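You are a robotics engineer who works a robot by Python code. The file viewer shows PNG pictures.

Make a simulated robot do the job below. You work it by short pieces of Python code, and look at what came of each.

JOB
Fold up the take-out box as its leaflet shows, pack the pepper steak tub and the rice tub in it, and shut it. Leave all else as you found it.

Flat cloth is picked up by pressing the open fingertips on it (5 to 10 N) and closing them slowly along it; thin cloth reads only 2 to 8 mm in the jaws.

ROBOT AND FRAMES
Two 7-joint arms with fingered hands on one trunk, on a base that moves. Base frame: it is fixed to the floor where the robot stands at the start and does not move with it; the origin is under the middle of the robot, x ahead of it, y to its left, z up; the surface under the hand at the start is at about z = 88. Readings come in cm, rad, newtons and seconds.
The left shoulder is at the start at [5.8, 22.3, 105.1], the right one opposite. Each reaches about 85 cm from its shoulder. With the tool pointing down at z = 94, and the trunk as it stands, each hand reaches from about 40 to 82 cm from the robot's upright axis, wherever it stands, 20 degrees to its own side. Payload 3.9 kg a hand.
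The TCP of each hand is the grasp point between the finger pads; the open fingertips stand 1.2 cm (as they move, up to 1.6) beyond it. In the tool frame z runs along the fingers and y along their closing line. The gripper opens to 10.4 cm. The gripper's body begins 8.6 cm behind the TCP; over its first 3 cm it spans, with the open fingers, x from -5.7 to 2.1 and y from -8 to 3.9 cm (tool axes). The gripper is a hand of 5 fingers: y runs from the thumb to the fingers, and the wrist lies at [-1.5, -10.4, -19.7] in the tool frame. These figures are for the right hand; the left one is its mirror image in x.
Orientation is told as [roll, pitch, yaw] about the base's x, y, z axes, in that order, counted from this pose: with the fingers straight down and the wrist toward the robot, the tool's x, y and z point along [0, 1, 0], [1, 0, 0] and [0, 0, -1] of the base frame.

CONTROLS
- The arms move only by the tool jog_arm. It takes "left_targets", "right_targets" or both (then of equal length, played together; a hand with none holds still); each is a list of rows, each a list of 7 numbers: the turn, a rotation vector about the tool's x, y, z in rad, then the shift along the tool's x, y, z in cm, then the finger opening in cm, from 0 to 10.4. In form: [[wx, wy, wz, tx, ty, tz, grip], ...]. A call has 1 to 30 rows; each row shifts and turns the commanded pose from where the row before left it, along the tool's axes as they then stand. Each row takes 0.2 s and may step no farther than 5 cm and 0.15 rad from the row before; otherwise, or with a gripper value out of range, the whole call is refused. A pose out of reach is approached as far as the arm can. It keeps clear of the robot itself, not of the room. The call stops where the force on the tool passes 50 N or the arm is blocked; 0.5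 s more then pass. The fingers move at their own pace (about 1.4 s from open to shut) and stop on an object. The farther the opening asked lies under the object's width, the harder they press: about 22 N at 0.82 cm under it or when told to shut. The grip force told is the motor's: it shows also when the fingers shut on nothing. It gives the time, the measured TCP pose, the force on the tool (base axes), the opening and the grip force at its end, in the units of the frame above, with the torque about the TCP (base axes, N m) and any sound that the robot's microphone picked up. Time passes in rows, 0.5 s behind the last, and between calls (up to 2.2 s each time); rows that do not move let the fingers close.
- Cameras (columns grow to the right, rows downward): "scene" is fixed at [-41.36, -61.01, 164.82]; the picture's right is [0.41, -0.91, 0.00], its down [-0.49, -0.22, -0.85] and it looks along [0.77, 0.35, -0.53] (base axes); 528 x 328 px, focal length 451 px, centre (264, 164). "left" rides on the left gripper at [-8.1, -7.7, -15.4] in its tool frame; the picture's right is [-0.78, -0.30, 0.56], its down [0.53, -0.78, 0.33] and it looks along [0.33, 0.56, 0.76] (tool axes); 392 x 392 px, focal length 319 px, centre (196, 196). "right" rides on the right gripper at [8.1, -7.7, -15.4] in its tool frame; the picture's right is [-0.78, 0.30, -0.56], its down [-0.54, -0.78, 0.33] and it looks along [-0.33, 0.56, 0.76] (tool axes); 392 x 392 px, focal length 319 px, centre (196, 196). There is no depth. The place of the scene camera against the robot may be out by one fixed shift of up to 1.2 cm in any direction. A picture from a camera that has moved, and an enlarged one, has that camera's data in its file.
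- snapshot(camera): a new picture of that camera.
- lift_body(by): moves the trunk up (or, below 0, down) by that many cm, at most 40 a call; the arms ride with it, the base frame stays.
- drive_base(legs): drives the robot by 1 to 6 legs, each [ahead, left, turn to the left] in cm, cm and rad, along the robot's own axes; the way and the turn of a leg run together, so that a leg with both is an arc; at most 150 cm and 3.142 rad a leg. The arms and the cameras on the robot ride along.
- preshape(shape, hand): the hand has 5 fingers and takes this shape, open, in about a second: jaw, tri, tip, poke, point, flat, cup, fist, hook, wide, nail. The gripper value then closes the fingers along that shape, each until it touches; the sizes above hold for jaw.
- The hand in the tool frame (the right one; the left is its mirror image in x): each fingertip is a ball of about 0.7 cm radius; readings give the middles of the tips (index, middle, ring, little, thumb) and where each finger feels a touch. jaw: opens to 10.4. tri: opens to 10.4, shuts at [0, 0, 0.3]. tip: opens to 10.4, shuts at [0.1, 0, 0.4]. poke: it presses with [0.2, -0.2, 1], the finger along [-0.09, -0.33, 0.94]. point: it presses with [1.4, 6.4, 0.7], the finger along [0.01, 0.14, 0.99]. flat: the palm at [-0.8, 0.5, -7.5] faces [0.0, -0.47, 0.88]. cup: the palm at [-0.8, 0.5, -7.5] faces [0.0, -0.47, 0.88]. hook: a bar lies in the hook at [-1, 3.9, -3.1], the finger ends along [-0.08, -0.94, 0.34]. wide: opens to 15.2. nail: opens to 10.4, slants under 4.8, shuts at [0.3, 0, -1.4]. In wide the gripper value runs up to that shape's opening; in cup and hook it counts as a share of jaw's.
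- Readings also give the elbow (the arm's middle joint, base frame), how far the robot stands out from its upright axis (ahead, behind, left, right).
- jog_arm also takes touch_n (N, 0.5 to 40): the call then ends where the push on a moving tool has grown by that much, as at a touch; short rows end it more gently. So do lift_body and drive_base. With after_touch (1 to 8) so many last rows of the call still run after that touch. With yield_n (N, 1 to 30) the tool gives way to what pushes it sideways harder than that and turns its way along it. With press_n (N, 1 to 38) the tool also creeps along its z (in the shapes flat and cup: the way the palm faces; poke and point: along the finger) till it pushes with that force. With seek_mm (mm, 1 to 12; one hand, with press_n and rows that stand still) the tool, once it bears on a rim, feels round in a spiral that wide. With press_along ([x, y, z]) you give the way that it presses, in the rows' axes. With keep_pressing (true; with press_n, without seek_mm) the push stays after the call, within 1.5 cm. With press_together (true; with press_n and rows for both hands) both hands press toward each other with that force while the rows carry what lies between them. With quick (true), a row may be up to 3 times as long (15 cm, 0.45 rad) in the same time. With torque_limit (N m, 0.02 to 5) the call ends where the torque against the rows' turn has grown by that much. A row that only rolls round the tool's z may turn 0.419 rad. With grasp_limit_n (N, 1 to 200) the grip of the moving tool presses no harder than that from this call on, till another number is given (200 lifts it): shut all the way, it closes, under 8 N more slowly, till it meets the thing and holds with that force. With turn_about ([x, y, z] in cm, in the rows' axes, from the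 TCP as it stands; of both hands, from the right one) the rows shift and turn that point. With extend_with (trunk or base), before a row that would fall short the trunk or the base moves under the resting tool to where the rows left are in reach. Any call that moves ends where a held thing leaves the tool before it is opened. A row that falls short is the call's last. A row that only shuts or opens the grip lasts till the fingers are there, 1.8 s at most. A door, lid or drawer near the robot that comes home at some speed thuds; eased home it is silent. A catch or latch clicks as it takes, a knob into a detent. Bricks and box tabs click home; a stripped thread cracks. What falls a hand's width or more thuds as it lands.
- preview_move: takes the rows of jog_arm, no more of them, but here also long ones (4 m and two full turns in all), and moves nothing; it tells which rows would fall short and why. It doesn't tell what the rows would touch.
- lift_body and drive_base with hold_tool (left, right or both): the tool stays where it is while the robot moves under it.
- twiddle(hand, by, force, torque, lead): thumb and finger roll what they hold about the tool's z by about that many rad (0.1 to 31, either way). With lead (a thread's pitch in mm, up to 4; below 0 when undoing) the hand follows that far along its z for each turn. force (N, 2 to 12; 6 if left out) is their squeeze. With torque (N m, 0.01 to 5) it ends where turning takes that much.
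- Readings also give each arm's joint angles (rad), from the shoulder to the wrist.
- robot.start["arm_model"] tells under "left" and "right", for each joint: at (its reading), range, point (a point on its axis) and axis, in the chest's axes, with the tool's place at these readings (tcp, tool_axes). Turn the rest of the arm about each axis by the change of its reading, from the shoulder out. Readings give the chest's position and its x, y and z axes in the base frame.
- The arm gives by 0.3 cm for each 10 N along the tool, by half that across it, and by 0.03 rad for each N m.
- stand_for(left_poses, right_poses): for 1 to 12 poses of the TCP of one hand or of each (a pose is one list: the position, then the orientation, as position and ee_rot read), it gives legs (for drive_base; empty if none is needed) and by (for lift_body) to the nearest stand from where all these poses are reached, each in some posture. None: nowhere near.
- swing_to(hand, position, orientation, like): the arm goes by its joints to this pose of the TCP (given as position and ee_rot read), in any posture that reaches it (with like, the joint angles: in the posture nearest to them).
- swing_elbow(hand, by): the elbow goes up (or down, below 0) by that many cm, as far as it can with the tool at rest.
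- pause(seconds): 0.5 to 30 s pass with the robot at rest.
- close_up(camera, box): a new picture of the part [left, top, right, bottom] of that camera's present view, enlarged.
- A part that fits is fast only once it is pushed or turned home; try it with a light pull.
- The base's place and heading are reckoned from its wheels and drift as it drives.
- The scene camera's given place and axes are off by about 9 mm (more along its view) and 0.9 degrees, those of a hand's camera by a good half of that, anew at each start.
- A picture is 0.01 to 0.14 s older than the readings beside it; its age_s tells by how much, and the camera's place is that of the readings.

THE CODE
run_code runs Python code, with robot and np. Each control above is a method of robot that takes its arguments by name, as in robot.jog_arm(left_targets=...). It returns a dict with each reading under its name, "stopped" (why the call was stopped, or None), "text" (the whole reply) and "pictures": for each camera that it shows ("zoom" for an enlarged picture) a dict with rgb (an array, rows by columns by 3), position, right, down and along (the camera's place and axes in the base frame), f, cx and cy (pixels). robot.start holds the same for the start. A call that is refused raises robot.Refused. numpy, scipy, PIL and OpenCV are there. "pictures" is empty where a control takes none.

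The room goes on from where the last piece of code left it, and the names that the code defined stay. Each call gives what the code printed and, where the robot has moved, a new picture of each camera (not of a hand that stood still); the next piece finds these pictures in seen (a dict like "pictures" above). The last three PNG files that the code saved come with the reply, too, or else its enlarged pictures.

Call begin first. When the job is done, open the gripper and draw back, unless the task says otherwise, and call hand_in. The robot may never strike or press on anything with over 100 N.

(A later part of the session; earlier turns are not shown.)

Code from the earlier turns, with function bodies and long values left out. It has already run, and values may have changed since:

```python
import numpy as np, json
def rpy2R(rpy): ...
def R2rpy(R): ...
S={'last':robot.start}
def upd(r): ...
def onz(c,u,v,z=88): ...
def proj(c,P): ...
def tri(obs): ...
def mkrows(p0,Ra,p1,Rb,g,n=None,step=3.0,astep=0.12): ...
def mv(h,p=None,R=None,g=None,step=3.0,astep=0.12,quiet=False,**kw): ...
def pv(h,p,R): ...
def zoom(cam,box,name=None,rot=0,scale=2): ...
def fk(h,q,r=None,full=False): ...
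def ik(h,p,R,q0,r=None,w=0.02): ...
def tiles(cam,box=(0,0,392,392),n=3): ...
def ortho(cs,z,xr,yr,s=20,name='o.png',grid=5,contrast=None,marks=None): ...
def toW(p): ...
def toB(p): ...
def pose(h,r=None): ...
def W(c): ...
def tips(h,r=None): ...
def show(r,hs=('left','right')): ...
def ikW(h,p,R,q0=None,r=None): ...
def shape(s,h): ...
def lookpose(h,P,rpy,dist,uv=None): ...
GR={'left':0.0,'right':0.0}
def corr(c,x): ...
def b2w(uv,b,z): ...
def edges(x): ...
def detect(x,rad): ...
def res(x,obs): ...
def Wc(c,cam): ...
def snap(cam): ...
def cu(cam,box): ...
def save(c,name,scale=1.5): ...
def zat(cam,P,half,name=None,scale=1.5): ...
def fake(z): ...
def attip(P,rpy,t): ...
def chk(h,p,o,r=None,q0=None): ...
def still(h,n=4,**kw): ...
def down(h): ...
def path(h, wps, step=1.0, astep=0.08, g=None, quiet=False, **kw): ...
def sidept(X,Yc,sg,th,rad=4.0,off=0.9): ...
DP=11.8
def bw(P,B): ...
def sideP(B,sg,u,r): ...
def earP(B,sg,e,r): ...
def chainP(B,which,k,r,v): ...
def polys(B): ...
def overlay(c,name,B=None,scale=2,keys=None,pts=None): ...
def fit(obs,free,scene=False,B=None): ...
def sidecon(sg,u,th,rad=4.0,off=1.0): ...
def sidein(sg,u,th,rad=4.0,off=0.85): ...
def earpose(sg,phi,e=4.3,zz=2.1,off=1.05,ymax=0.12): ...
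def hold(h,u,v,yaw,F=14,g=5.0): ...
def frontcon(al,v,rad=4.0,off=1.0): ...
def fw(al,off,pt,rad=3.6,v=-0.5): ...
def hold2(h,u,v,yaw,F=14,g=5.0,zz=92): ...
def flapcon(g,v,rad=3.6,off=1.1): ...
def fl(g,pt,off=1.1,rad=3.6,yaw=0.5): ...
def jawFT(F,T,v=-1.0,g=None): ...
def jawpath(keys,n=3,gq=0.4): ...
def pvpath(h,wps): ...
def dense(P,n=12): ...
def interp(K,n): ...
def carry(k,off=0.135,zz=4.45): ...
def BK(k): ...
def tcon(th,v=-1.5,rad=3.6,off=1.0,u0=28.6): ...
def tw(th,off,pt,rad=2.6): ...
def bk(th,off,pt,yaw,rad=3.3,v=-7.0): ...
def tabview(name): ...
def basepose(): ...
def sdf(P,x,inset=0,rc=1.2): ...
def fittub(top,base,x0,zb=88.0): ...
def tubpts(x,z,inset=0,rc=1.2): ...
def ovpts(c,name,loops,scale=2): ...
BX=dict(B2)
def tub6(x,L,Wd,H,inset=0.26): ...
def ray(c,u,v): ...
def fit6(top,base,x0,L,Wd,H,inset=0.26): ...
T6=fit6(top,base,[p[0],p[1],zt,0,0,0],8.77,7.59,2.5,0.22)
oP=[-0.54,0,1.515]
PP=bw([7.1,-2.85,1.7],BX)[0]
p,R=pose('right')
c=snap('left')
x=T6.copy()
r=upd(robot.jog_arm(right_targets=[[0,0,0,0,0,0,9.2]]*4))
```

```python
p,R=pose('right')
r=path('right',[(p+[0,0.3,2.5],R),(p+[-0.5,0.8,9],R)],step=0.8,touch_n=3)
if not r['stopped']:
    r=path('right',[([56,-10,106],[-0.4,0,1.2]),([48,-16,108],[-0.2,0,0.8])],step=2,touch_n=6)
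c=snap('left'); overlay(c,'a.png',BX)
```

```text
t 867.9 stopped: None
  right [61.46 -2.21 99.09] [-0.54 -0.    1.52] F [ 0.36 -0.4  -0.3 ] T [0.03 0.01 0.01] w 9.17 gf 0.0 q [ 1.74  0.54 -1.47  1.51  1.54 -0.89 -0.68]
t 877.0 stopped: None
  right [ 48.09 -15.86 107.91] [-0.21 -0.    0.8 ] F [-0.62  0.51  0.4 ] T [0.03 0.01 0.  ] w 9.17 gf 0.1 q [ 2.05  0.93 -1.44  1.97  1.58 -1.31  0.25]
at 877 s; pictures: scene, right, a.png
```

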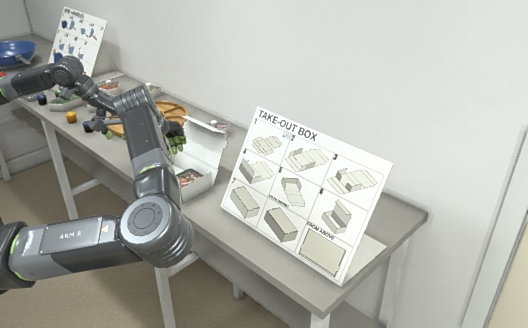

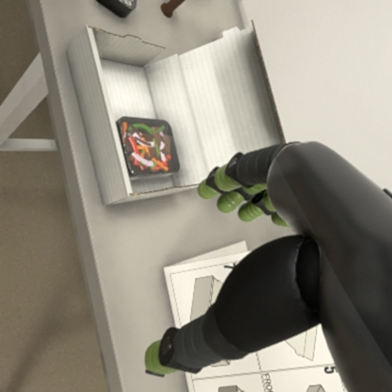

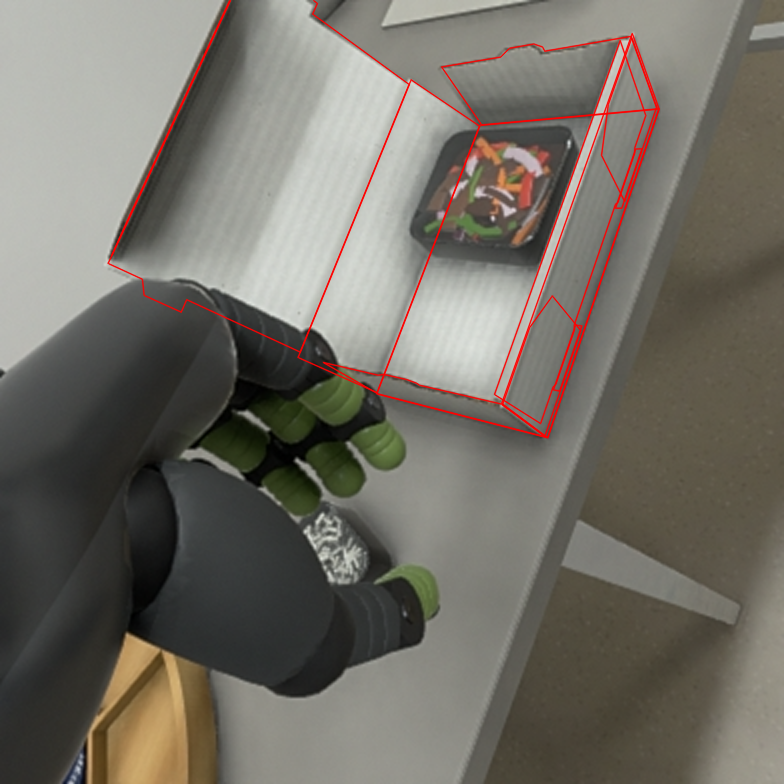

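```python
SL=zat('left',bw([7,-3,2],BX)[0],55)
o=[0,0,-0.33]
p=np.array([58,26,99.]); print(pvpath('left',[(p,o)]))
r=mv('left',p,o,g=8.0,step=2)
RZ2=zat('left',[63,21,89.5],60,'z.png',2)
```

```text
True
t 879.2 stopped: None
  left [58.12 26.1  99.07] [-0.    0.01 -0.33] F [0.78 0.19 1.1 ] T [-0.01 -0.03 -0.04] w 7.9 gf 0.0 q [ 1.72  0.92 -1.39  1.61  1.39 -1.19  0.37]
at 879 s; pictures: scene, left, z.png
```

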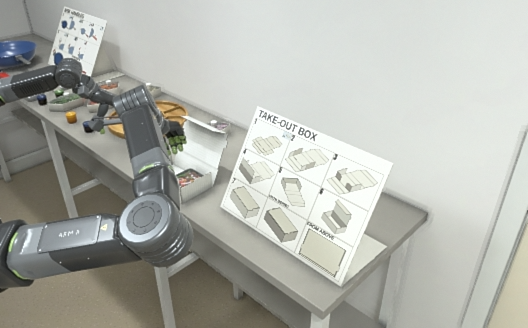

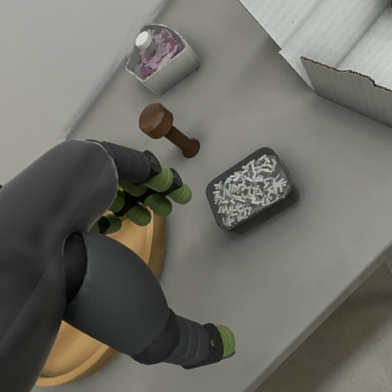

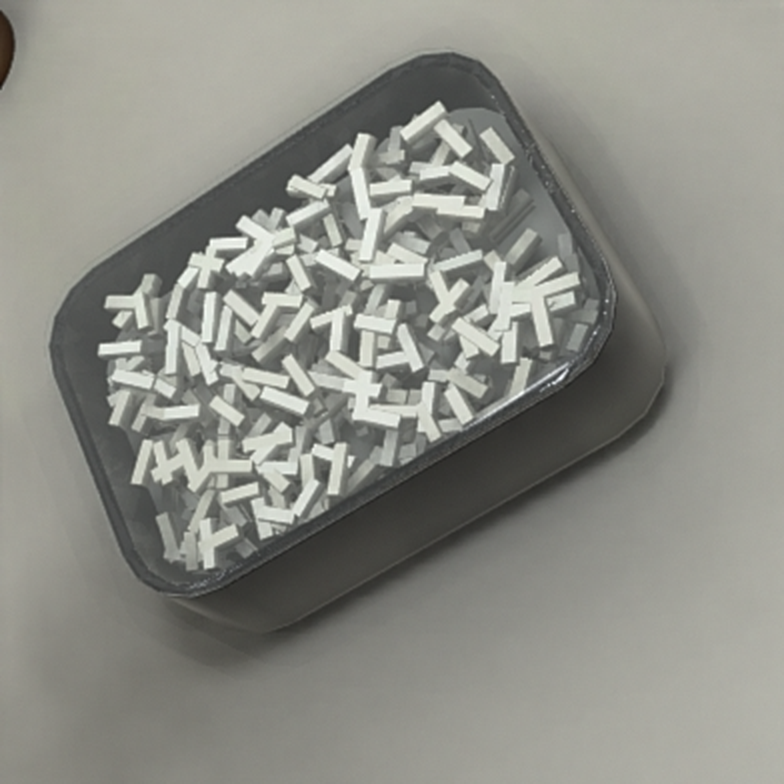

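```python
top=[(RZ2,2,[(440,48),(380,72),(240,172),(100,262),(55,320),(50,360),(85,460),(122,555),(150,590),(200,598),(380,495),(560,392),(605,345),(615,290),(560,180),(500,75)])]
base=[(RZ2,2,[(665,375),(655,408),(620,437),(460,532),(300,622),(265,632)])]
RC=fittub(top,base,np.array([63,21,1.25,7.2,5.5,90.8,0.2]))
ovpts(RZ2,'a.png',[tubpts(RC,RC[5]),tubpts(RC,88,RC[6])])
print(tips('left')-pose('left')[0]); print(S['last']['left_fingertips'])
```

```text
[64.33 21.01  1.22  7.75  5.73 90.36  0.08] [ 0.02  0.04 -0.05  0.01 -0.04 -0.01  0.02  0.01 -0.    0.01 -0.01  0.03 -0.02 -0.03  0.    0.02 -0.01  0.03 -0.03  0.01 -0.01  0.   -0.01]
[[ 4.29 -2.16 -0.45]
 [ 4.82 -0.42 -0.45]
 [ 5.42  0.92 -0.03]
 [ 5.74  2.41  1.35]
 [-4.58  1.61 -0.25]]
[[-0.63, 4.76, 0.43], [1.18, 4.69, 0.43], [2.65, 4.82, 0.0], [4.16, 4.63, -1.38], [0.02, -4.85, 0.27]]
at 879 s; pictures: a.png
```

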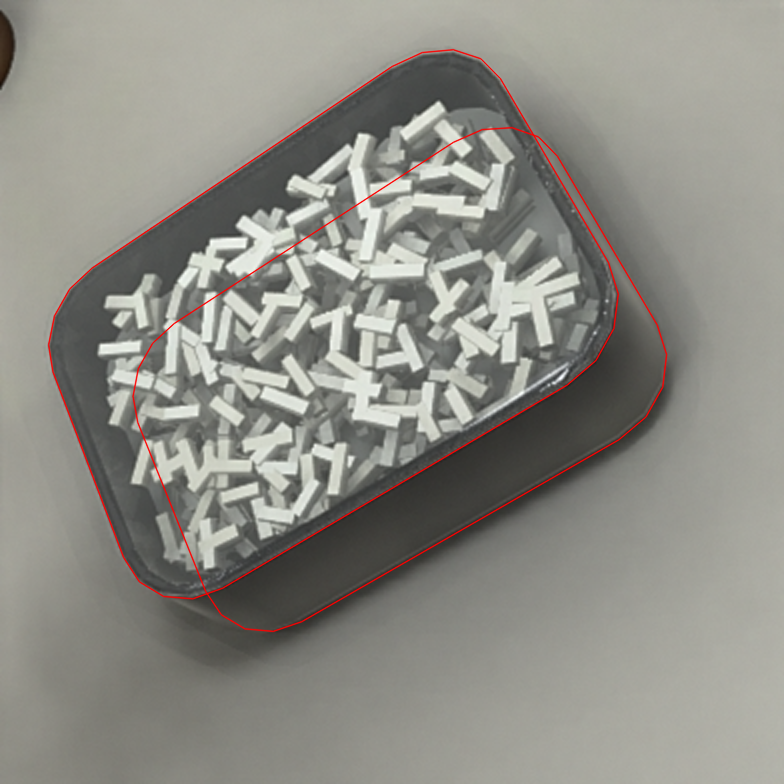

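```python
r=mv('right',[46,-24,108],[-0.2,0,0.8],step=2,quiet=True)
oR=[0.3,0,-0.35]
ax=np.array([np.cos(1.22),np.sin(1.22),0])
PR=np.array([RC[0],RC[1],89.55])-0.5*ax
print(PR,pvpath('left',[(PR+[0,0,4.5],oR),(PR,oR)]))
r=path('left',[([61,22,98],oR),(PR+[0,0,4.5],oR)],step=1.5,touch_n=4)
print(tips('left'))
c=snap('left'); ovpts(c,'a.png',[tubpts(RC,RC[5]),tubpts(RC,88,RC[6])])
```

```text
[64.16 20.54 89.55] True
t 885.4 stopped: None
  left [64.13 20.45 94.11] [ 0.3  -0.01 -0.34] F [-0.25 -0.2   0.1 ] T [-0.02 -0.01  0.03] w 7.9 gf 0.0 q [ 1.71  0.63 -1.54  1.49  1.03 -1.19  0.49]
[[68.45 18.4  93.54]
 [68.96 20.05 94.07]
 [69.51 21.21 94.92]
 [69.67 22.25 96.68]
 [59.6  22.18 93.83]]
at 885 s; pictures: scene, right, left, a.png
```

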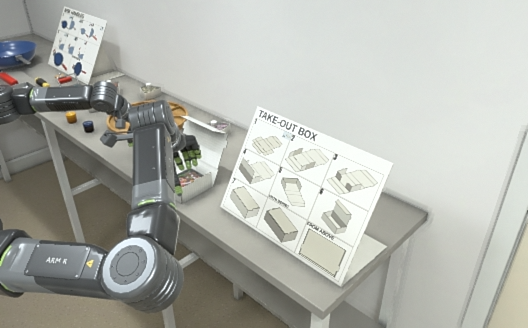

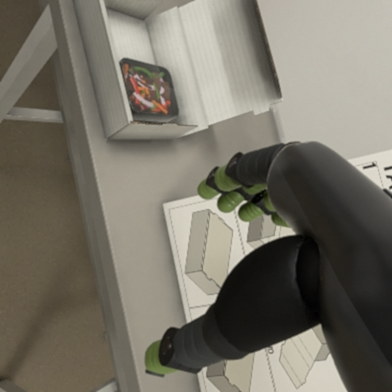

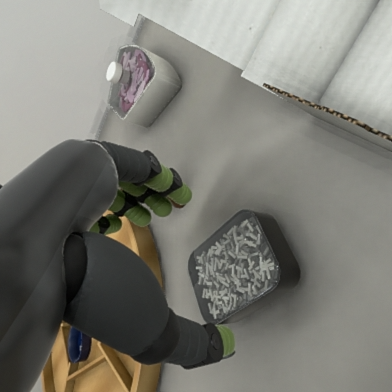

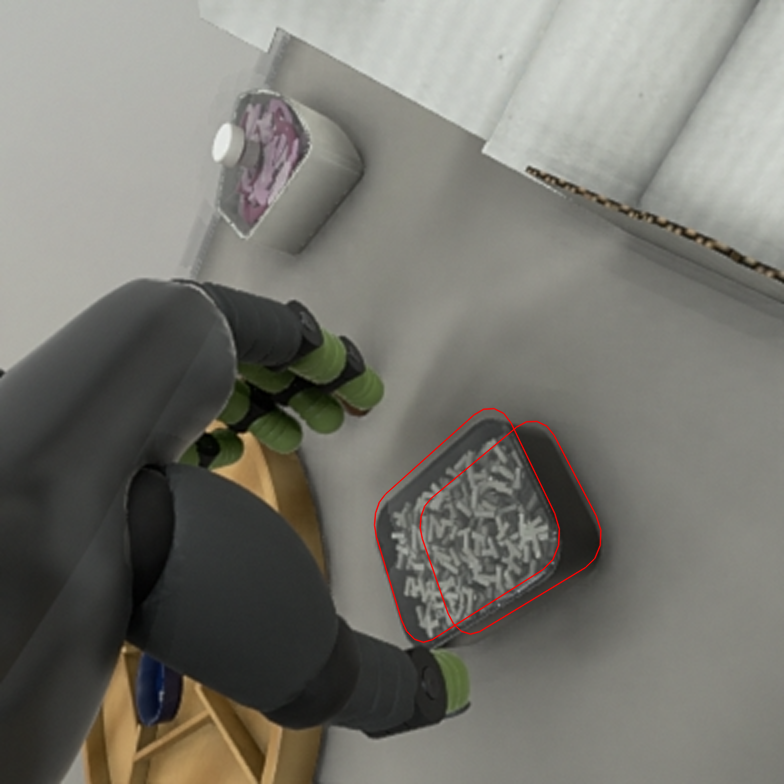

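```python
top2=top+[(c,2,[(490,419),(440,455),(378,513),(377,540),(405,625),(425,648),(490,625),(555,577),(563,545),(520,440)])]
base2=base+[(c,2,[(540,426),(575,478),(602,545),(590,572),(520,620)])]
RC=fittub(top2,base2,RC)
ovpts(c,'a.png',[tubpts(RC,RC[5]),tubpts(RC,88,RC[6])])
oR=[0.3,0,RC[2]-np.pi/2]
PR=np.array([RC[0],RC[1],89.6])-0.5*ax
r=mv('left',PR,oR,step=0.8,touch_n=3); print(tips('left'))
```

```text
[64.14 21.02  1.21  7.66  5.78 90.46  0.16] [ 0.11  0.14  0.04  0.09  0.06  0.07  0.07  0.05 -0.03 -0.11 -0.16 -0.14 -0.15 -0.07  0.    0.02 -0.25 -0.21 -0.08  0.02 -0.12  0.03  0.39  0.21
  0.07  0.07 -0.02 -0.04 -0.16 -0.11 -0.11 -0.    0.09  0.02  0.03  0.06  0.24  0.02]
t 887.7 stopped: None
  left [64.01 20.57 89.6 ] [ 0.31  0.01 -0.36] F [-0.19 -0.07 -1.  ] T [-0.02 -0.02  0.01] w 7.9 gf 0.0 q [ 1.65  0.64 -1.58  1.49  0.98 -1.11  0.52]
[[68.28 18.43 88.97]
 [68.84 20.06 89.52]
 [69.42 21.21 90.37]
 [69.61 22.23 92.14]
 [59.51 22.39 89.38]]
at 888 s; pictures: scene, left, a.png
```

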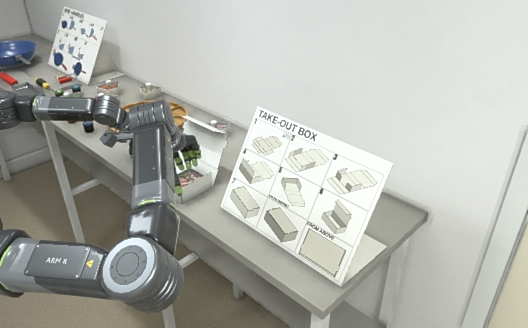

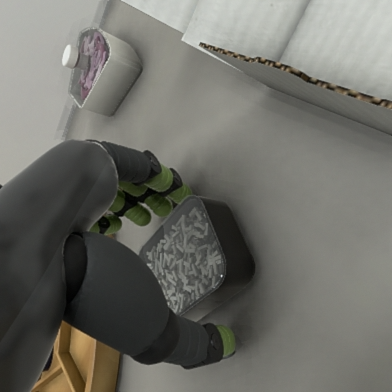

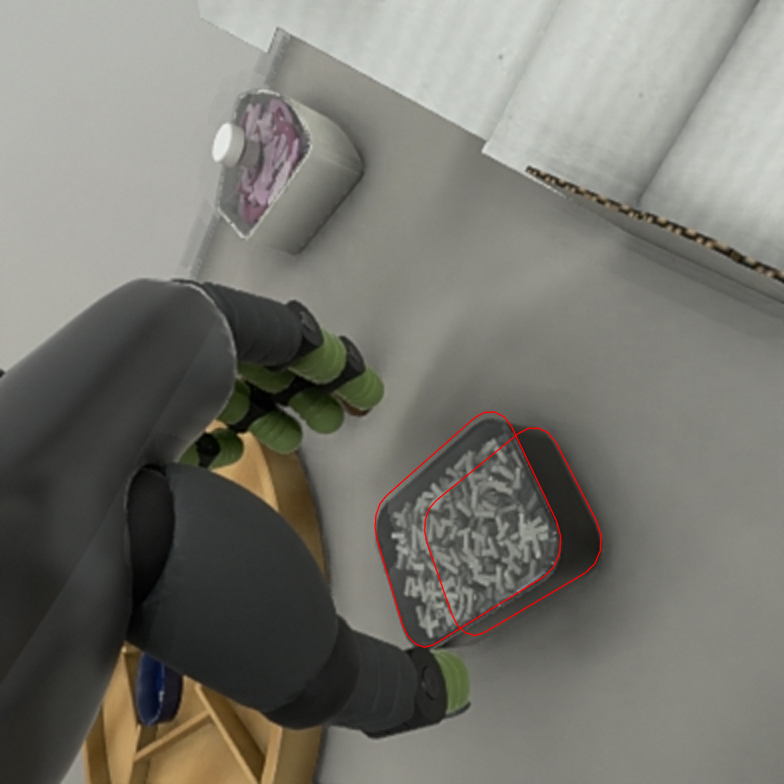

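```python
GR['left']=0
r=upd(robot.jog_arm(left_targets=[[0,0,0,0,0,0,0.0]]*7,grasp_limit_n=12)); show(r,('left',))
p,R=pose('left')
r=mv('left',p+[0,0,3],R,step=0.6)
r=upd(robot.pause(seconds=0.8)); show(r,('left',)); print(tips('left'))
LR=cu('left',[130,180,280,330]); save(LR,'z.png',2)
```

```text
t 891.3 stopped: None
  left [63.94 20.77 89.57] [ 0.31  0.01 -0.36] F [-0.72 -0.91  0.2 ] T [0.02 0.01 0.02] w 5.01 gf 11.4 q [ 1.65  0.64 -1.58  1.49  0.98 -1.11  0.52]
  >> left_mean force: [-0.09, -0.02, -0.04]
  >> left_touch: [[-0.6, 2.85, 0.46], [1.11, 2.78, 0.4], [2.76, 2.68, 0.03], -, [0.04, -2.77, 0.23]]
  >> right_mean force: [0.03, 0.06, -0.01]
t 892.7 stopped: None
  left [64.06 20.72 92.52] [ 0.31  0.01 -0.36] F [ 0.22 -0.02 -1.  ] T [-0.02 -0.02  0.  ] w 5.01 gf 12.0 q [ 1.69  0.64 -1.55  1.48  1.03 -1.15  0.47]
  >> left_touch: [[-0.56, 2.83, 0.36], [1.14, 2.82, 0.5], [2.71, 2.7, 0.02], -, [-0.06, -2.74, 0.28]]
t 893.5 stopped: None
  left [64.07 20.71 92.53] [ 0.31  0.01 -0.36] F [-0.64  0.29 -0.8 ] T [-0.    0.01 -0.03] w 5.01 gf 11.8 q [ 1.69  0.64 -1.55  1.48  1.03 -1.15  0.47]
  >> left_mean force: [0.01, -0.04, -0.82]
  >> left_touch: [[-0.59, 2.8, 0.39], [1.14, 2.86, 0.36], [2.66, 2.68, 0.03], -, [0.0, -2.79, 0.25]]
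  >> right_mean force: [0.2, -0.34, 0.16]
[[66.98 19.08 92.01]
 [67.57 20.69 92.5 ]
 [68.12 21.97 93.32]
 [68.09 23.04 94.92]
 [60.97 21.98 92.34]]
at 894 s; pictures: scene, left, z.png
```

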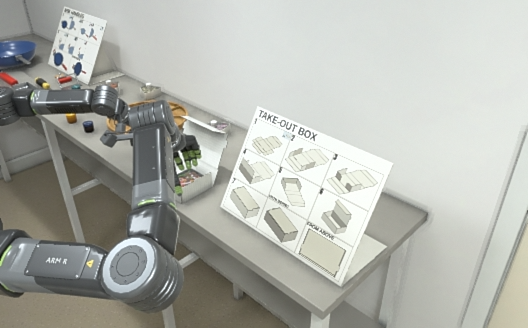

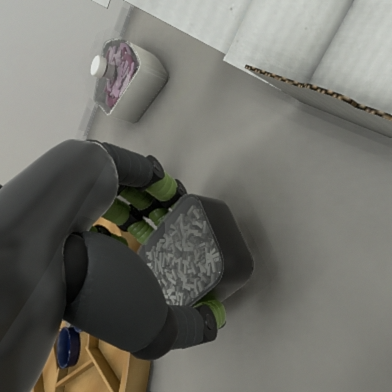

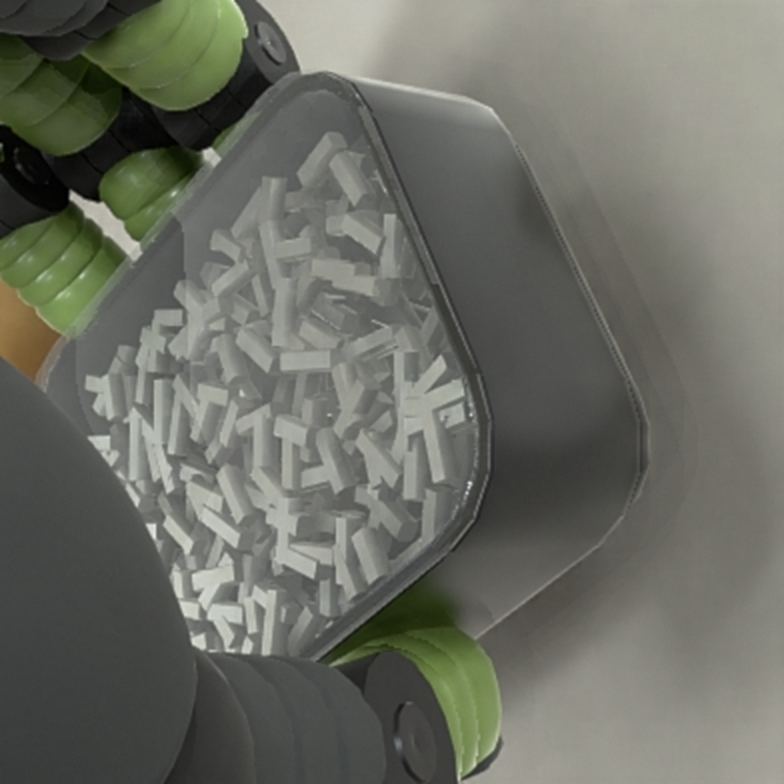

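```python
oQ=[0.31,0,0.016]
PQ=bw([6.9,4.7,1.7],BX)[0]
wps=[([63,20,99],oR),(PQ+[-0.3,0,8.5],oQ)]
print(pvpath('left',wps+[(PQ,oQ)]))
r=path('left',wps,step=1.2,astep=0.05,touch_n=4)
p,R=pose('left')
LR=cu('left',[130,180,280,330]); RR=zat('right',p+[0,0,-3],45)
x=np.array([p[0],p[1]+0.45,p[2]+0.9,0,0,np.pi/2+0.016])
ovpts(LR,'a.png',tub6(x,7.6,5.7,2.4,0.12)); ovpts(RR,'b.png',tub6(x,7.6,5.7,2.4,0.12)+[v for k,v in polys(BX).items() if k in('floor','sL','sR','f','b')])
```

```text
True
t 902.9 stopped: None
  left [61.36  4.54 98.32] [0.31 0.   0.01] F [-0.16  0.15  0.3 ] T [ 0.01  0.   -0.02] w 4.99 gf 11.7 q [ 1.83  0.15 -1.57  1.29  1.01 -1.59  1.  ]
  >> left_touch: [[-0.66, 2.81, 0.44], [1.08, 2.69, 0.42], [2.73, 2.7, -0.03], -, [0.02, -2.83, 0.37]]
at 903 s; pictures: scene, left, a.png, b.png
```

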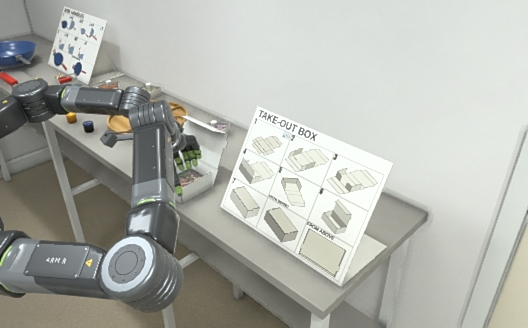

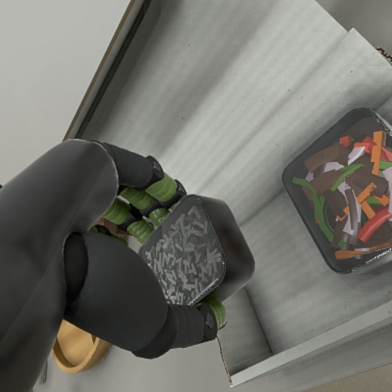

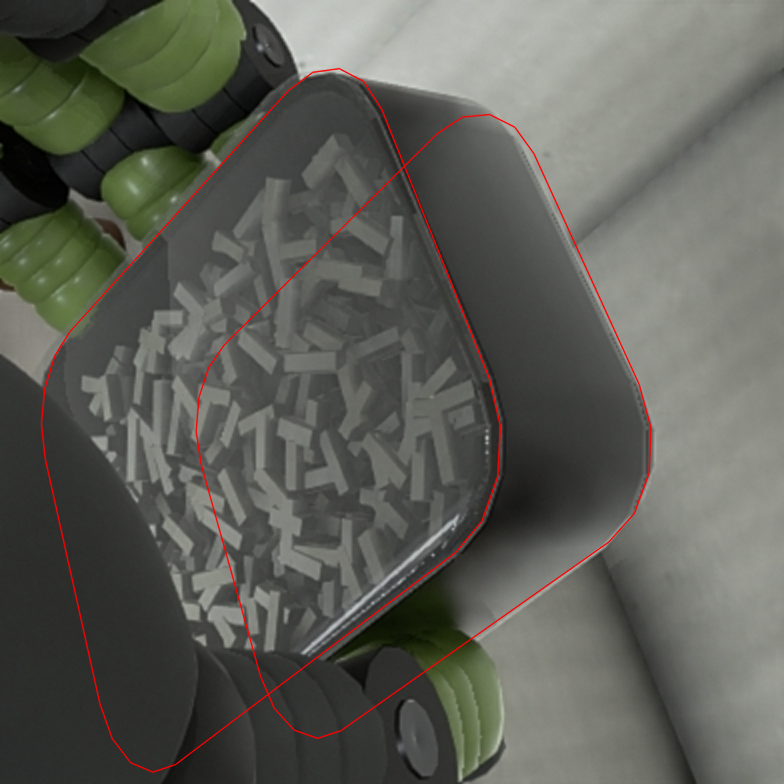

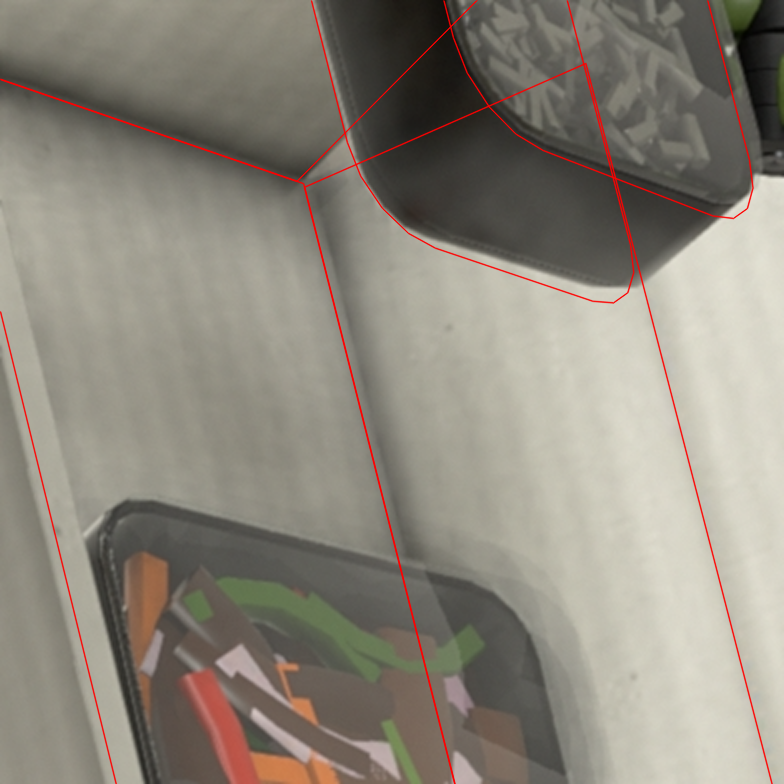

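```python
c=snap('left')
def toB(P,B=None):
    B=B or BX; d=np.array(P)-[B['X'],B['Y'],B['z']]; ca,sa=np.cos(B['a']),np.sin(B['a'])
    return np.stack([ca*d[...,0]+sa*d[...,1],-sa*d[...,0]+ca*d[...,1],d[...,2]],-1)
for uv in [(283,180),(330,265),(350,110),(365,270)]: print(toB(onz(c,*uv,90.85)))
for uv in [(140,500),(300,535),(480,580),(560,720),(110,620)]: print('R',toB(onz(RR,uv[0]/2,uv[1]/2,90.85)))
PQ=bw([6.9,4.65,1.7],BX)[0]
r=path('left',[(PQ+[0,0,1.4],oQ)],step=0.6,touch_n=2.5)
```

```text
[11.04  0.17  2.75]
[4.03 0.43 2.75]
[11.64 -6.28  2.75]
[ 2.76 -1.27  2.75]
R [3.94 0.65 2.75]
R [6.98 0.67 2.75]
R [10.78  0.59  2.75]
R [11.86 -1.74  2.75]
R [ 2.82 -1.44  2.75]
t 906.2 stopped: None
  left [61.54  4.79 91.25] [ 0.31 -0.    0.02] F [-0.06 -0.13 -0.4 ] T [-0.01  0.02 -0.02] w 4.97 gf 11.4 q [ 1.71  0.16 -1.63  1.31  0.91 -1.51  1.09]
  >> left_touch: [[-0.73, 2.78, 0.37], [1.05, 2.8, 0.4], [2.69, 2.68, 0.0], -, [0.03, -2.85, 0.3]]
at 906 s; pictures: scene, left
```

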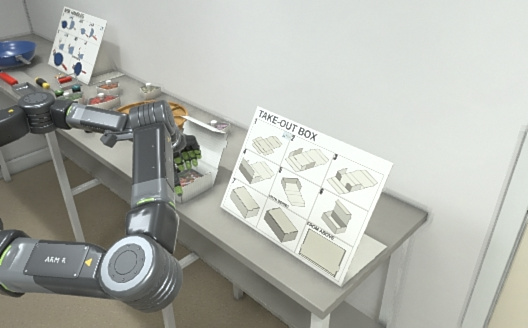

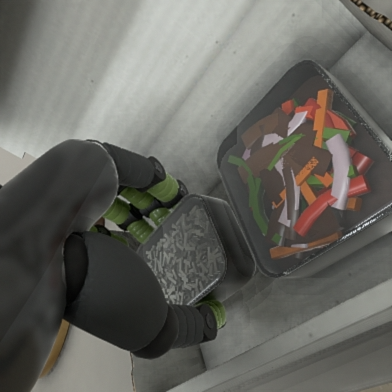

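```python
r=mv('left',PQ+[0,-0.1,-0.45],oQ,step=0.2,touch_n=2.2)
r=upd(robot.pause(seconds=0.6)); show(r,('left',))
```

```text
t 908.7 stopped: stopped in row 10 (left hand): the force on the tool changed by as much as was asked; the commanded pose now lies on the row's line, as far along as the tool got
  left [61.61  4.45 89.72] [ 0.31 -0.    0.01] F [-0.46 -0.49  0.  ] T [-0.04  0.01  0.  ] w 4.92 gf 11.9 q [ 1.69  0.15 -1.64  1.3   0.89 -1.49  1.09]
  >> left_touch: [[-0.62, 2.87, 0.45], [1.11, 2.74, 0.42], [2.72, 2.68, -0.02], -, [-0.01, -2.83, 0.3]]
t 909.3 stopped: None
  left [61.58  4.48 89.75] [ 0.31 -0.    0.01] F [0.97 0.26 1.  ] T [-0.01  0.04 -0.03] w 4.92 gf 11.6 q [ 1.69  0.15 -1.64  1.3   0.89 -1.49  1.09]
  >> left_mean force: [0.56, 0.03, 0.86]
  >> left_touch: [[-0.56, 2.85, 0.36], [1.09, 2.72, 0.39], [2.63, 2.65, -0.05], -, [0.01, -2.79, 0.34]]
  >> right_mean force: [-0.12, -0.05, -0.11]
at 909 s; pictures: scene, left
```

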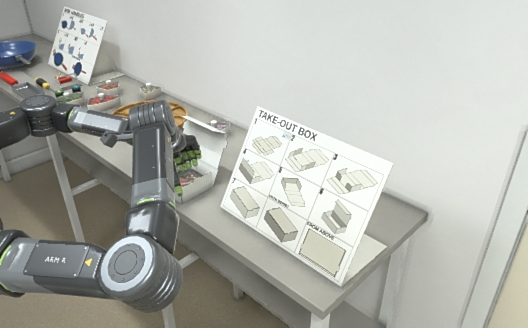

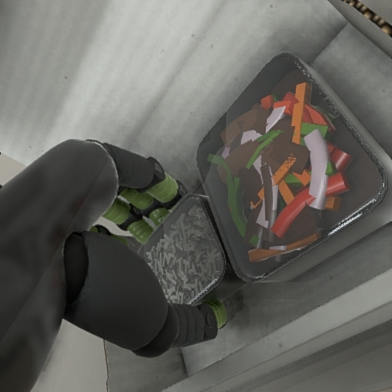

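```python
GR['left']=6.6
r=upd(robot.jog_arm(left_targets=[[0,0,0,0,0,0,6.6]]*4)); show(r,('left',))
p,R=pose('left')
r=path('left',[(p+[0,0,3],R),(p+[-1,0,9.5],R)],step=0.8,touch_n=3)
if not r['stopped']:
    r=mv('left',[53,13,103],[0,0,-0.6],step=2,touch_n=5)
c=snap('left'); overlay(c,'a.png',BX)
```

```text
t 911.0 stopped: None
  left [61.79  4.45 89.96] [ 0.31 -0.01  0.01] F [-0.07  0.19  0.7 ] T [-0.01  0.03 -0.01] w 6.91 gf 0.0 q [ 1.69  0.15 -1.64  1.3   0.89 -1.49  1.1 ]
  >> left_mean force: [-0.03, -0.18, 0.15]
  >> right_mean force: [-0.02, 0.05, 0.09]
t 915.4 stopped: None
  left [60.8   4.39 99.31] [ 0.31 -0.01  0.01] F [ 1.72 -0.31  0.2 ] T [ 0.01  0.   -0.01] w 6.91 gf 0.0 q [ 1.82  0.16 -1.55  1.31  0.99 -1.61  1.01]
t 920.7 stopped: None
  left [ 53.09  13.15 102.98] [-0.01  0.   -0.6 ] F [ 1.33 -0.14 -0.1 ] T [-0.03  0.01  0.01] w 6.91 gf 0.1 q [ 1.74  0.73 -1.27  1.75  1.43 -1.31  0.42]
at 921 s; pictures: scene, left, a.png
```

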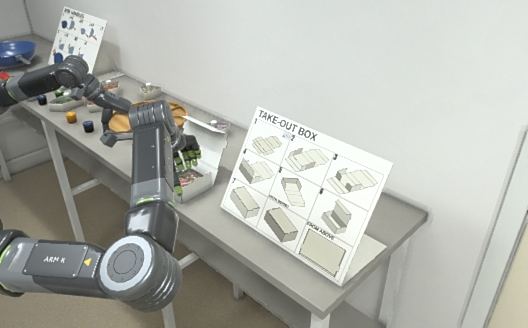

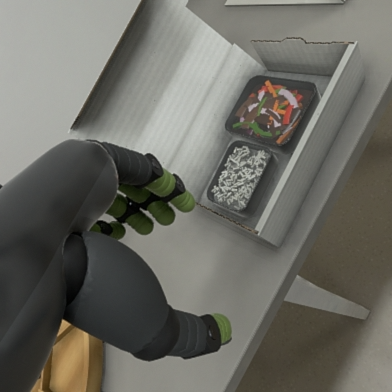

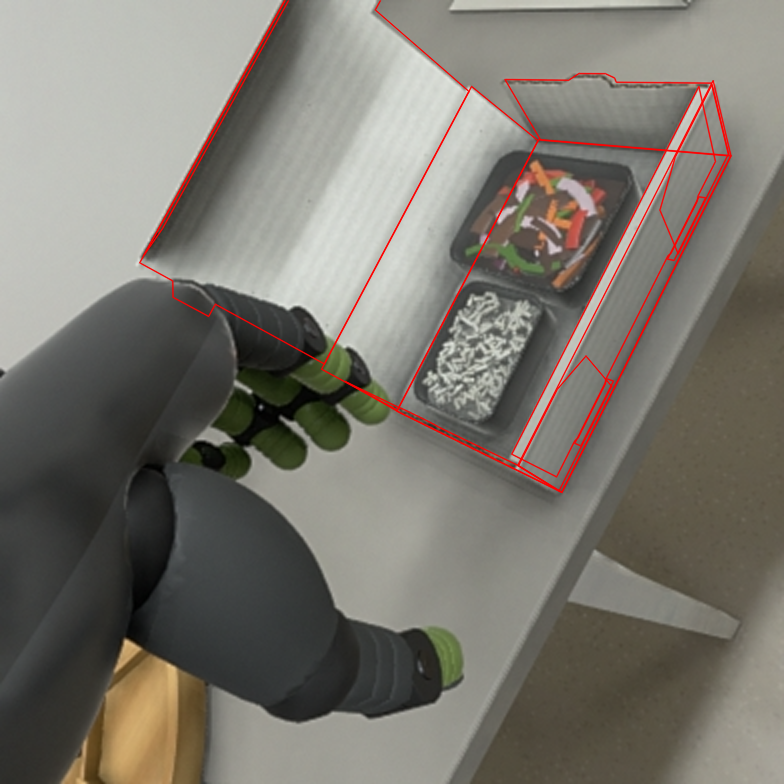

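```python
for o in ([0,0,-1.4],[0,-0.3,-1.4],[0,-0.5,-1.3],[0,-0.5,-1.57]):
    p=lookpose('left',[64,6,96],o,36,uv=(275,105)); print(o,p,pvpath('left',[(p,o)]))
```

```text
left hand would fall short: row 4 (row 4: the arm is stretched; short by 4.2 cm and 0.175 rad; no clear posture reaches the last pose from here; it does with the base 20.0 cm ahead and 0.0 to the left; it does with the tool turned by [-0.105, -0.506, 0.0] rad about the base axes; with extend_with the robot looks for a place from which the rows are in reach)
[0, 0, -1.4] [ 69.6   23.33 107.56] False
left hand would fall short: row 4 (row 4: the arm is stretched; short by 2.9 cm and 0.122 rad; no clear posture reaches the last pose from here; it does with the base 10.0 cm ahead and 0.0 to the left; it does with the tool turned by [-0.087, -0.489, 0.157] rad about the base axes; with extend_with the robot looks for a place from which the rows are in reach)
[0, -0.3, -1.4] [ 69.14  25.99 102.28] False
left hand would fall short: row 4 (row 4: the arm is stretched; short by 0.4 cm and 0.017 rad; the last pose is in reach with the trunk moved by -5.0 cm; with extend_with the robot looks for a place from which the rows are in reach)
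[0, -0.5, -1.3] [66.89 27.24 98.42] False
left hand would fall short: row 3, 4 (row 3: the arm is stretched; short by 0.7 cm and 0.035 rad; no clear posture reaches the last pose from here; it does with the base 20.0 cm ahead and 0.0 to the left; with extend_with the robot looks for a place from which the rows are in reach)
[0, -0.5, -1.57] [72.45 25.7  98.42] False
at 921 s; pictures: scene
```

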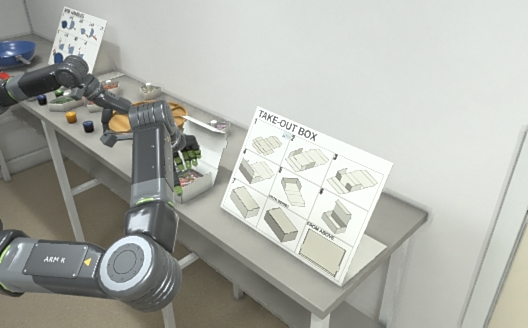

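```python
dv=lambda a:np.array([np.cos(np.radians(a)),np.sin(np.radians(a))])
def Hh(b): return np.array([DP,0])+5.5*dv(b)
def Fpt(b,ph,a,off=0.85): return Hh(b)+(11.3-a)*dv(ph)+off*dv(ph-90)
def Tpt(b,ph,c,t=90,off=0.85): return Hh(b)+11.3*dv(ph)+c*dv(ph+t)+off*dv(ph+t-90)
def jF(F,th,g,v=-1.0,yaw=0):
    o=[0,-np.radians(th),BX['a']+yaw]
    return attip(bw([F[0],v,F[1]],BX)[0],o,[0,g/2+0.7,0.35]),o,float(g)
VV=0.6
K1=[jF((20.8,19.5),0,9,VV),jF((20.8,13.0),0,9,VV),jF(Fpt(62,66,2.0),0,9,VV),jF(Fpt(77,90,2.0),0,9,VV),jF(Fpt(90,111,2.0),0,9,VV),jF(Fpt(90,130,2.4),-8,9,VV)]
for k in K1: chk('right',k[0],k[1])
for b,ph,c in [(88,130,1.8),(75,145,1.5),(60,155,1.3),(45,160,1.3)]:
    T=Tpt(b,ph,c); a=min(np.arange(0.5,6,0.02),key=lambda a:abs(np.linalg.norm(Fpt(b,ph,a)-T)-4.55)); k=jawFT(Fpt(b,ph,a),T,VV); print(b,ph,round(a,2),T,k); chk('right',k[0],k[1])
for o in ([0,-0.4,-1.1],[0,-0.5,-1.2],[0,-0.3,-1.0]):
    p=lookpose('left',[64,5,96],o,36,uv=(275,105)); print(o,p,pvpath('left',[(p,o)]))
```

```text
right [ 70.39   0.7  107.95] [ 0.29  0.07 -1.28  0.13 -1.64 -0.34  2.9 ] 8.62 elb [ 11.11 -22.2   78.36] wr [ 17.34 -22.35  48.69]
   right [ 70.39   0.7  101.45] [ 0.29  0.07 -1.31  0.13 -1.54 -0.31  2.84] 14.86 elb [ 10.91 -22.1   78.31] wr [ 16.96 -22.17  48.61]
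   right [ 68.53   0.67 101.46] [ 0.24  0.06 -0.89  0.13 -2.01 -0.3   2.89] 14.53 elb [ 10.26 -22.35  78.19] wr [ 15.72 -22.65  48.38]
   right [ 63.48   0.59 103.11] [ 0.21  0.09 -1.32  0.13 -1.64 -0.37  2.95] 12.27 elb [  8.46 -23.09  77.93] wr [ 12.25 -24.07  47.87]
   right [ 58.85   0.52 102.94] [ 0.15  0.11 -1.18  0.13 -1.82 -0.39  3.  ] 12.09 elb [  6.74 -23.74  77.78] wr [  8.94 -25.32  47.59]
   right [ 56.42   0.48 102.03] [ 0.13  0.11 -0.99  0.13 -2.   -0.29  2.99] 12.22 elb [  6.57 -24.04  77.79] wr [  8.62 -25.9   47.6 ]
88 130 2.84 [ 2.8  13.65] (array([ 59.88,   0.53, 101.52]), [0, np.float64(0.24985629196564507), np.float64(0.016051465601464858)], 3.1429725951187524)
   right [ 59.88   0.53 101.52] [ 0.2   0.11 -1.26  0.13 -1.59 -0.22  2.84] 12.68 elb [  8.39 -23.53  77.94] wr [ 12.12 -24.92  47.89]
75 145 3.04 [ 2.41 11.05] (array([59.49,  0.53, 99.35]), [0, np.float64(0.06742687917373469), np.float64(0.016051465601464858)], 3.144733215492415)
   right [59.49  0.53 99.35] [ 0.17  0.1  -1.14  0.13 -1.79 -0.32  2.93] 15.28 elb [  7.37 -23.52  77.83] wr [ 10.17 -24.89  47.67]
60 155 3.16 [2.99 8.72] (array([60.03,  0.53, 97.3 ]), [0, np.float64(-0.05582281191425156), np.float64(0.016051465601464858)], 3.1500109889977206)
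   right [60.03  0.53 97.3 ] [ 0.12  0.04  0.07  0.13 -0.04  0.33 -0.02] 17.85 elb [  7.08 -23.38  77.8 ] wr [  9.6  -24.64  47.61]
45 160 3.16 [3.83 6.82] (array([60.82,  0.55, 95.59]), [0, np.float64(-0.14308927451396805), np.float64(0.016051465601464858)], 3.150010988997718)
   right [60.82  0.55 95.59] [ 0.16  0.1  -1.18  0.13 -1.77 -0.41  2.94] 20.0 elb [  7.06 -23.25  77.79] wr [  9.55 -24.37  47.6 ]
[0, -0.4, -1.1] [ 62.76  26.09 100.37] True
[0, -0.5, -1.2] [64.75 26.43 98.42] True
[0, -0.3, -1.0] [ 60.95  25.41 102.28] True
at 921 s; pictures: scene
```

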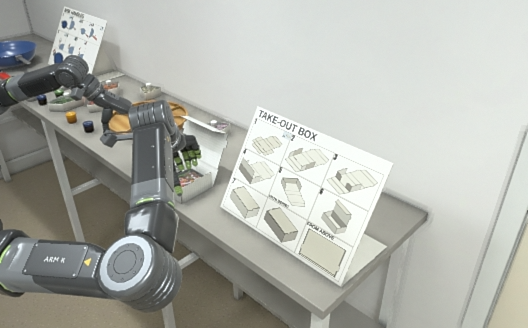

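```python
o=[0,-0.4,-1.1]; pL=np.array([62.8,27,100.5])
r=mv('left',pL,o,g=3.0,step=2,touch_n=6)
def Vk(b,ph,c,D=4.55,v=None):
    T=Tpt(b,ph,c); a=min(np.arange(0.5,7,0.02),key=lambda a:abs(np.linalg.norm(Fpt(b,ph,a)-T)-D)); return jawFT(Fpt(b,ph,a),T,VV if v is None else v,g=D-1.4)
K2=[Vk(*a) for a in [(88,130,1.8),(75,145,1.5),(60,155,1.3),(45,160,1.3)]]
print(pvpath('right',[([56,-8,111],[0,0,0.3])]+K1+K2))
```

```text
t 928.1 stopped: None
  left [ 62.72  27.   100.47] [-0.  -0.4 -1.1] F [-0.11  0.28  0.  ] T [-0.01 -0.01  0.03] w 2.93 gf 0.0 q [ 1.45  0.79 -0.95  1.06  2.03 -1.25 -0.96]
True
at 928 s; pictures: scene, left
```

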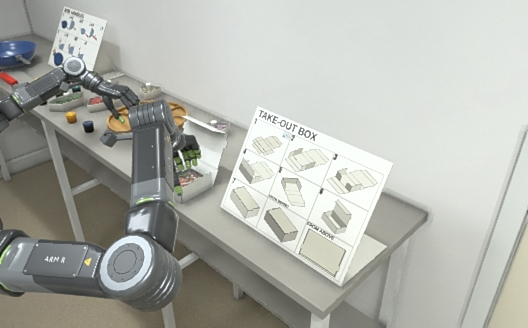

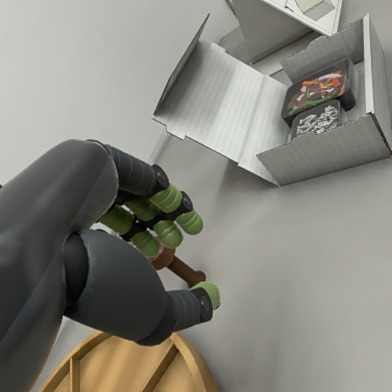

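```python
r=mv('left',pL+[-3.5,0,0],o,quiet=True)
r=path('right',[([56,-8,111],[0,0,0.3],9.0),(K1[0][0]+[0,0,1.5],K1[0][1]),K1[0]],step=2,touch_n=4)
r=path('right',[K1[1]],step=0.8,touch_n=2.5)
print(toB(tips('right')))
overlay(snap('left'),'a.png',BX)
```

```text
t 945.4 stopped: None
  right [ 70.39   0.79 107.98] [-0.    0.    0.01] F [-0.17  1.01 -0.2 ] T [-0.05 -0.05 -0.01] w 9.01 gf 0.0 q [ 2.   -0.04 -1.61  0.59  1.4  -1.29  0.67]
t 948.4 stopped: None
  right [ 70.46   0.57 101.3 ] [ 0.   -0.    0.01] F [0.41 0.05 0.1 ] T [-0.01 -0.01  0.03] w 9.01 gf 0.1 q [ 1.9   0.05 -1.63  0.79  1.31 -1.22  0.81]
[[20.7   1.06 12.81]
 [20.98 -0.7  12.84]
 [20.94 -2.39 13.19]
 [20.79 -3.85 14.81]
 [10.33  0.52 12.92]]
at 948 s; pictures: scene, right, left, a.png
```

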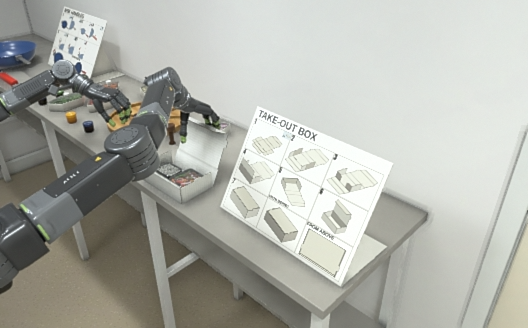

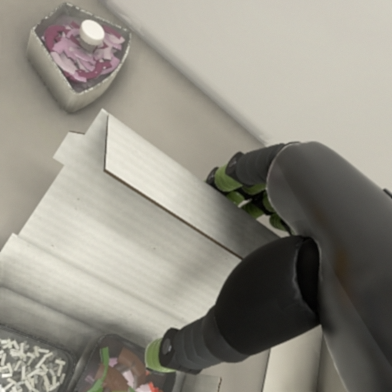

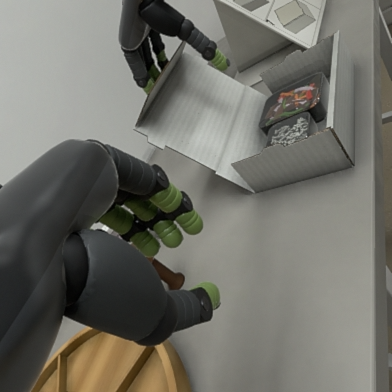

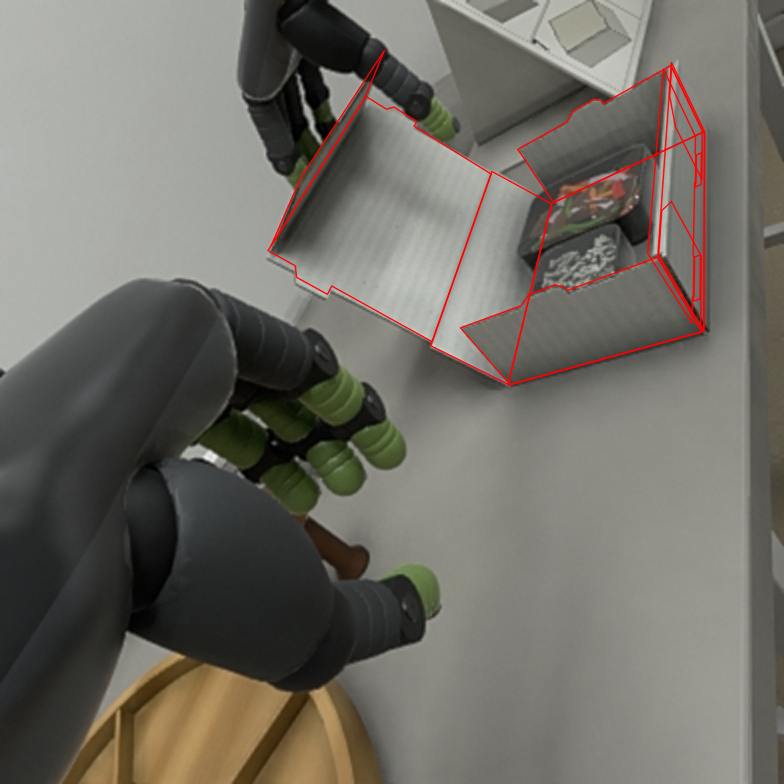

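```python
r=path('right',[K1[2],jF(Fpt(70,78,2.0),0,9,VV),K1[3]],step=0.6,touch_n=5)
r=upd(robot.pause(seconds=0.6)); show(r,('right',))
B=dict(BX,b=77,l=13); overlay(snap('left'),'a.png',B)
```

```text
t 952.6 stopped: None
  right [ 63.44   0.49 103.2 ] [-0.    0.    0.02] F [ 0.3   1.18 -0.7 ] T [ 0.02 -0.02  0.04] w 9.01 gf 0.0 q [ 1.98  0.21 -1.66  1.22  1.31 -1.32  1.06]
t 953.2 stopped: None
  right [ 63.45   0.5  103.2 ] [-0.    0.    0.02] F [-0.06 -0.13 -0.2 ] T [ 0.04  0.   -0.02] w 9.01 gf 0.0 q [ 1.98  0.21 -1.66  1.22  1.31 -1.32  1.06]
  >> left_mean force: [-0.1, 0.28, 0.06]
  >> right_mean force: [-0.14, 0.1, 0.15]
at 953 s; pictures: scene, right, a.png
```

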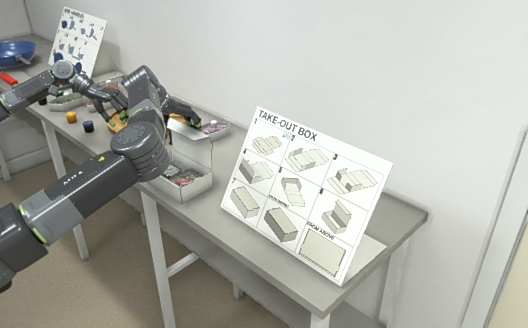

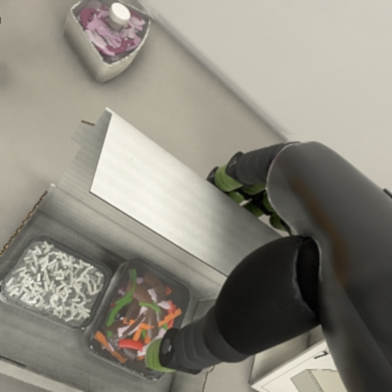

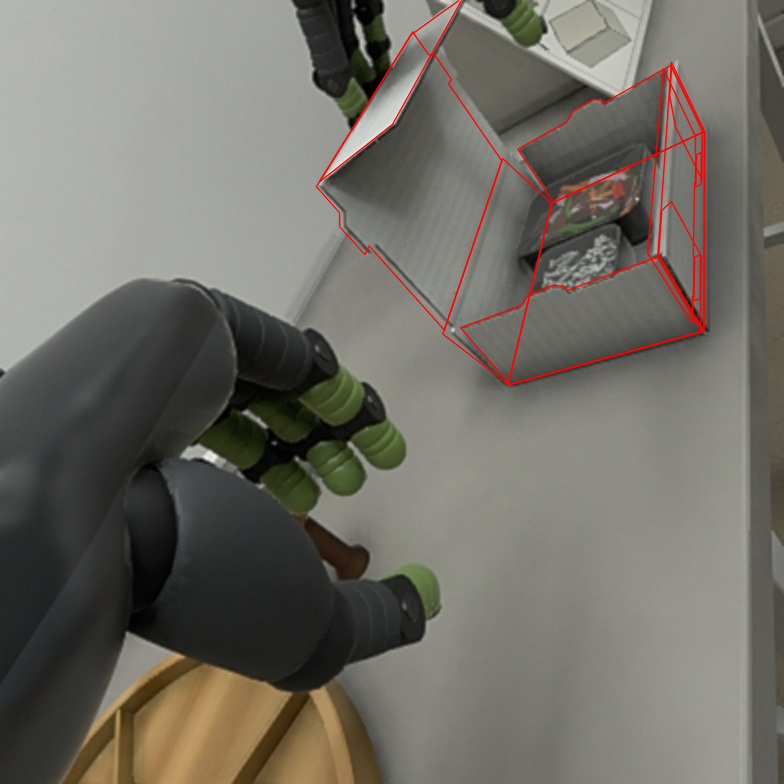

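```python
r=path('right',[jF(Fpt(90,100,2.0),0,9,VV),jF(Fpt(90,111,2.0),0,9,VV)],step=0.5,touch_n=5)
r=upd(robot.pause(seconds=1.0)); show(r,('right',))
B=dict(BX,b=90,l=21); overlay(snap('left'),'a.png',B)
```

```text
t 955.6 stopped: None
  right [ 58.83   0.56 102.95] [-0.    0.    0.01] F [ 0.87 -0.31 -0.2 ] T [ 0.02 -0.    0.  ] w 9.16 gf 0.0 q [ 2.01  0.28 -1.64  1.45  1.29 -1.38  1.21]
  >> right_touch: [[0.52, 4.78, 0.65], [-1.01, 4.57, 0.68], -, -, -]
t 956.6 stopped: None
  right [ 58.84   0.48 102.95] [-0.    0.    0.01] F [ 1.3  -0.05  0.2 ] T [ 0.   -0.03  0.  ] w 9.02 gf 0.0 q [ 2.    0.28 -1.64  1.45  1.29 -1.38  1.21]
  >> left_mean force: [0.01, 0.02, -0.01]
  >> right_mean force: [0.79, -0.14, 0.17]
  >> right_touch: [[0.64, 4.59, 0.62], [-1.12, 4.59, 0.64], -, -, -]
at 957 s; pictures: scene, right, a.png
```

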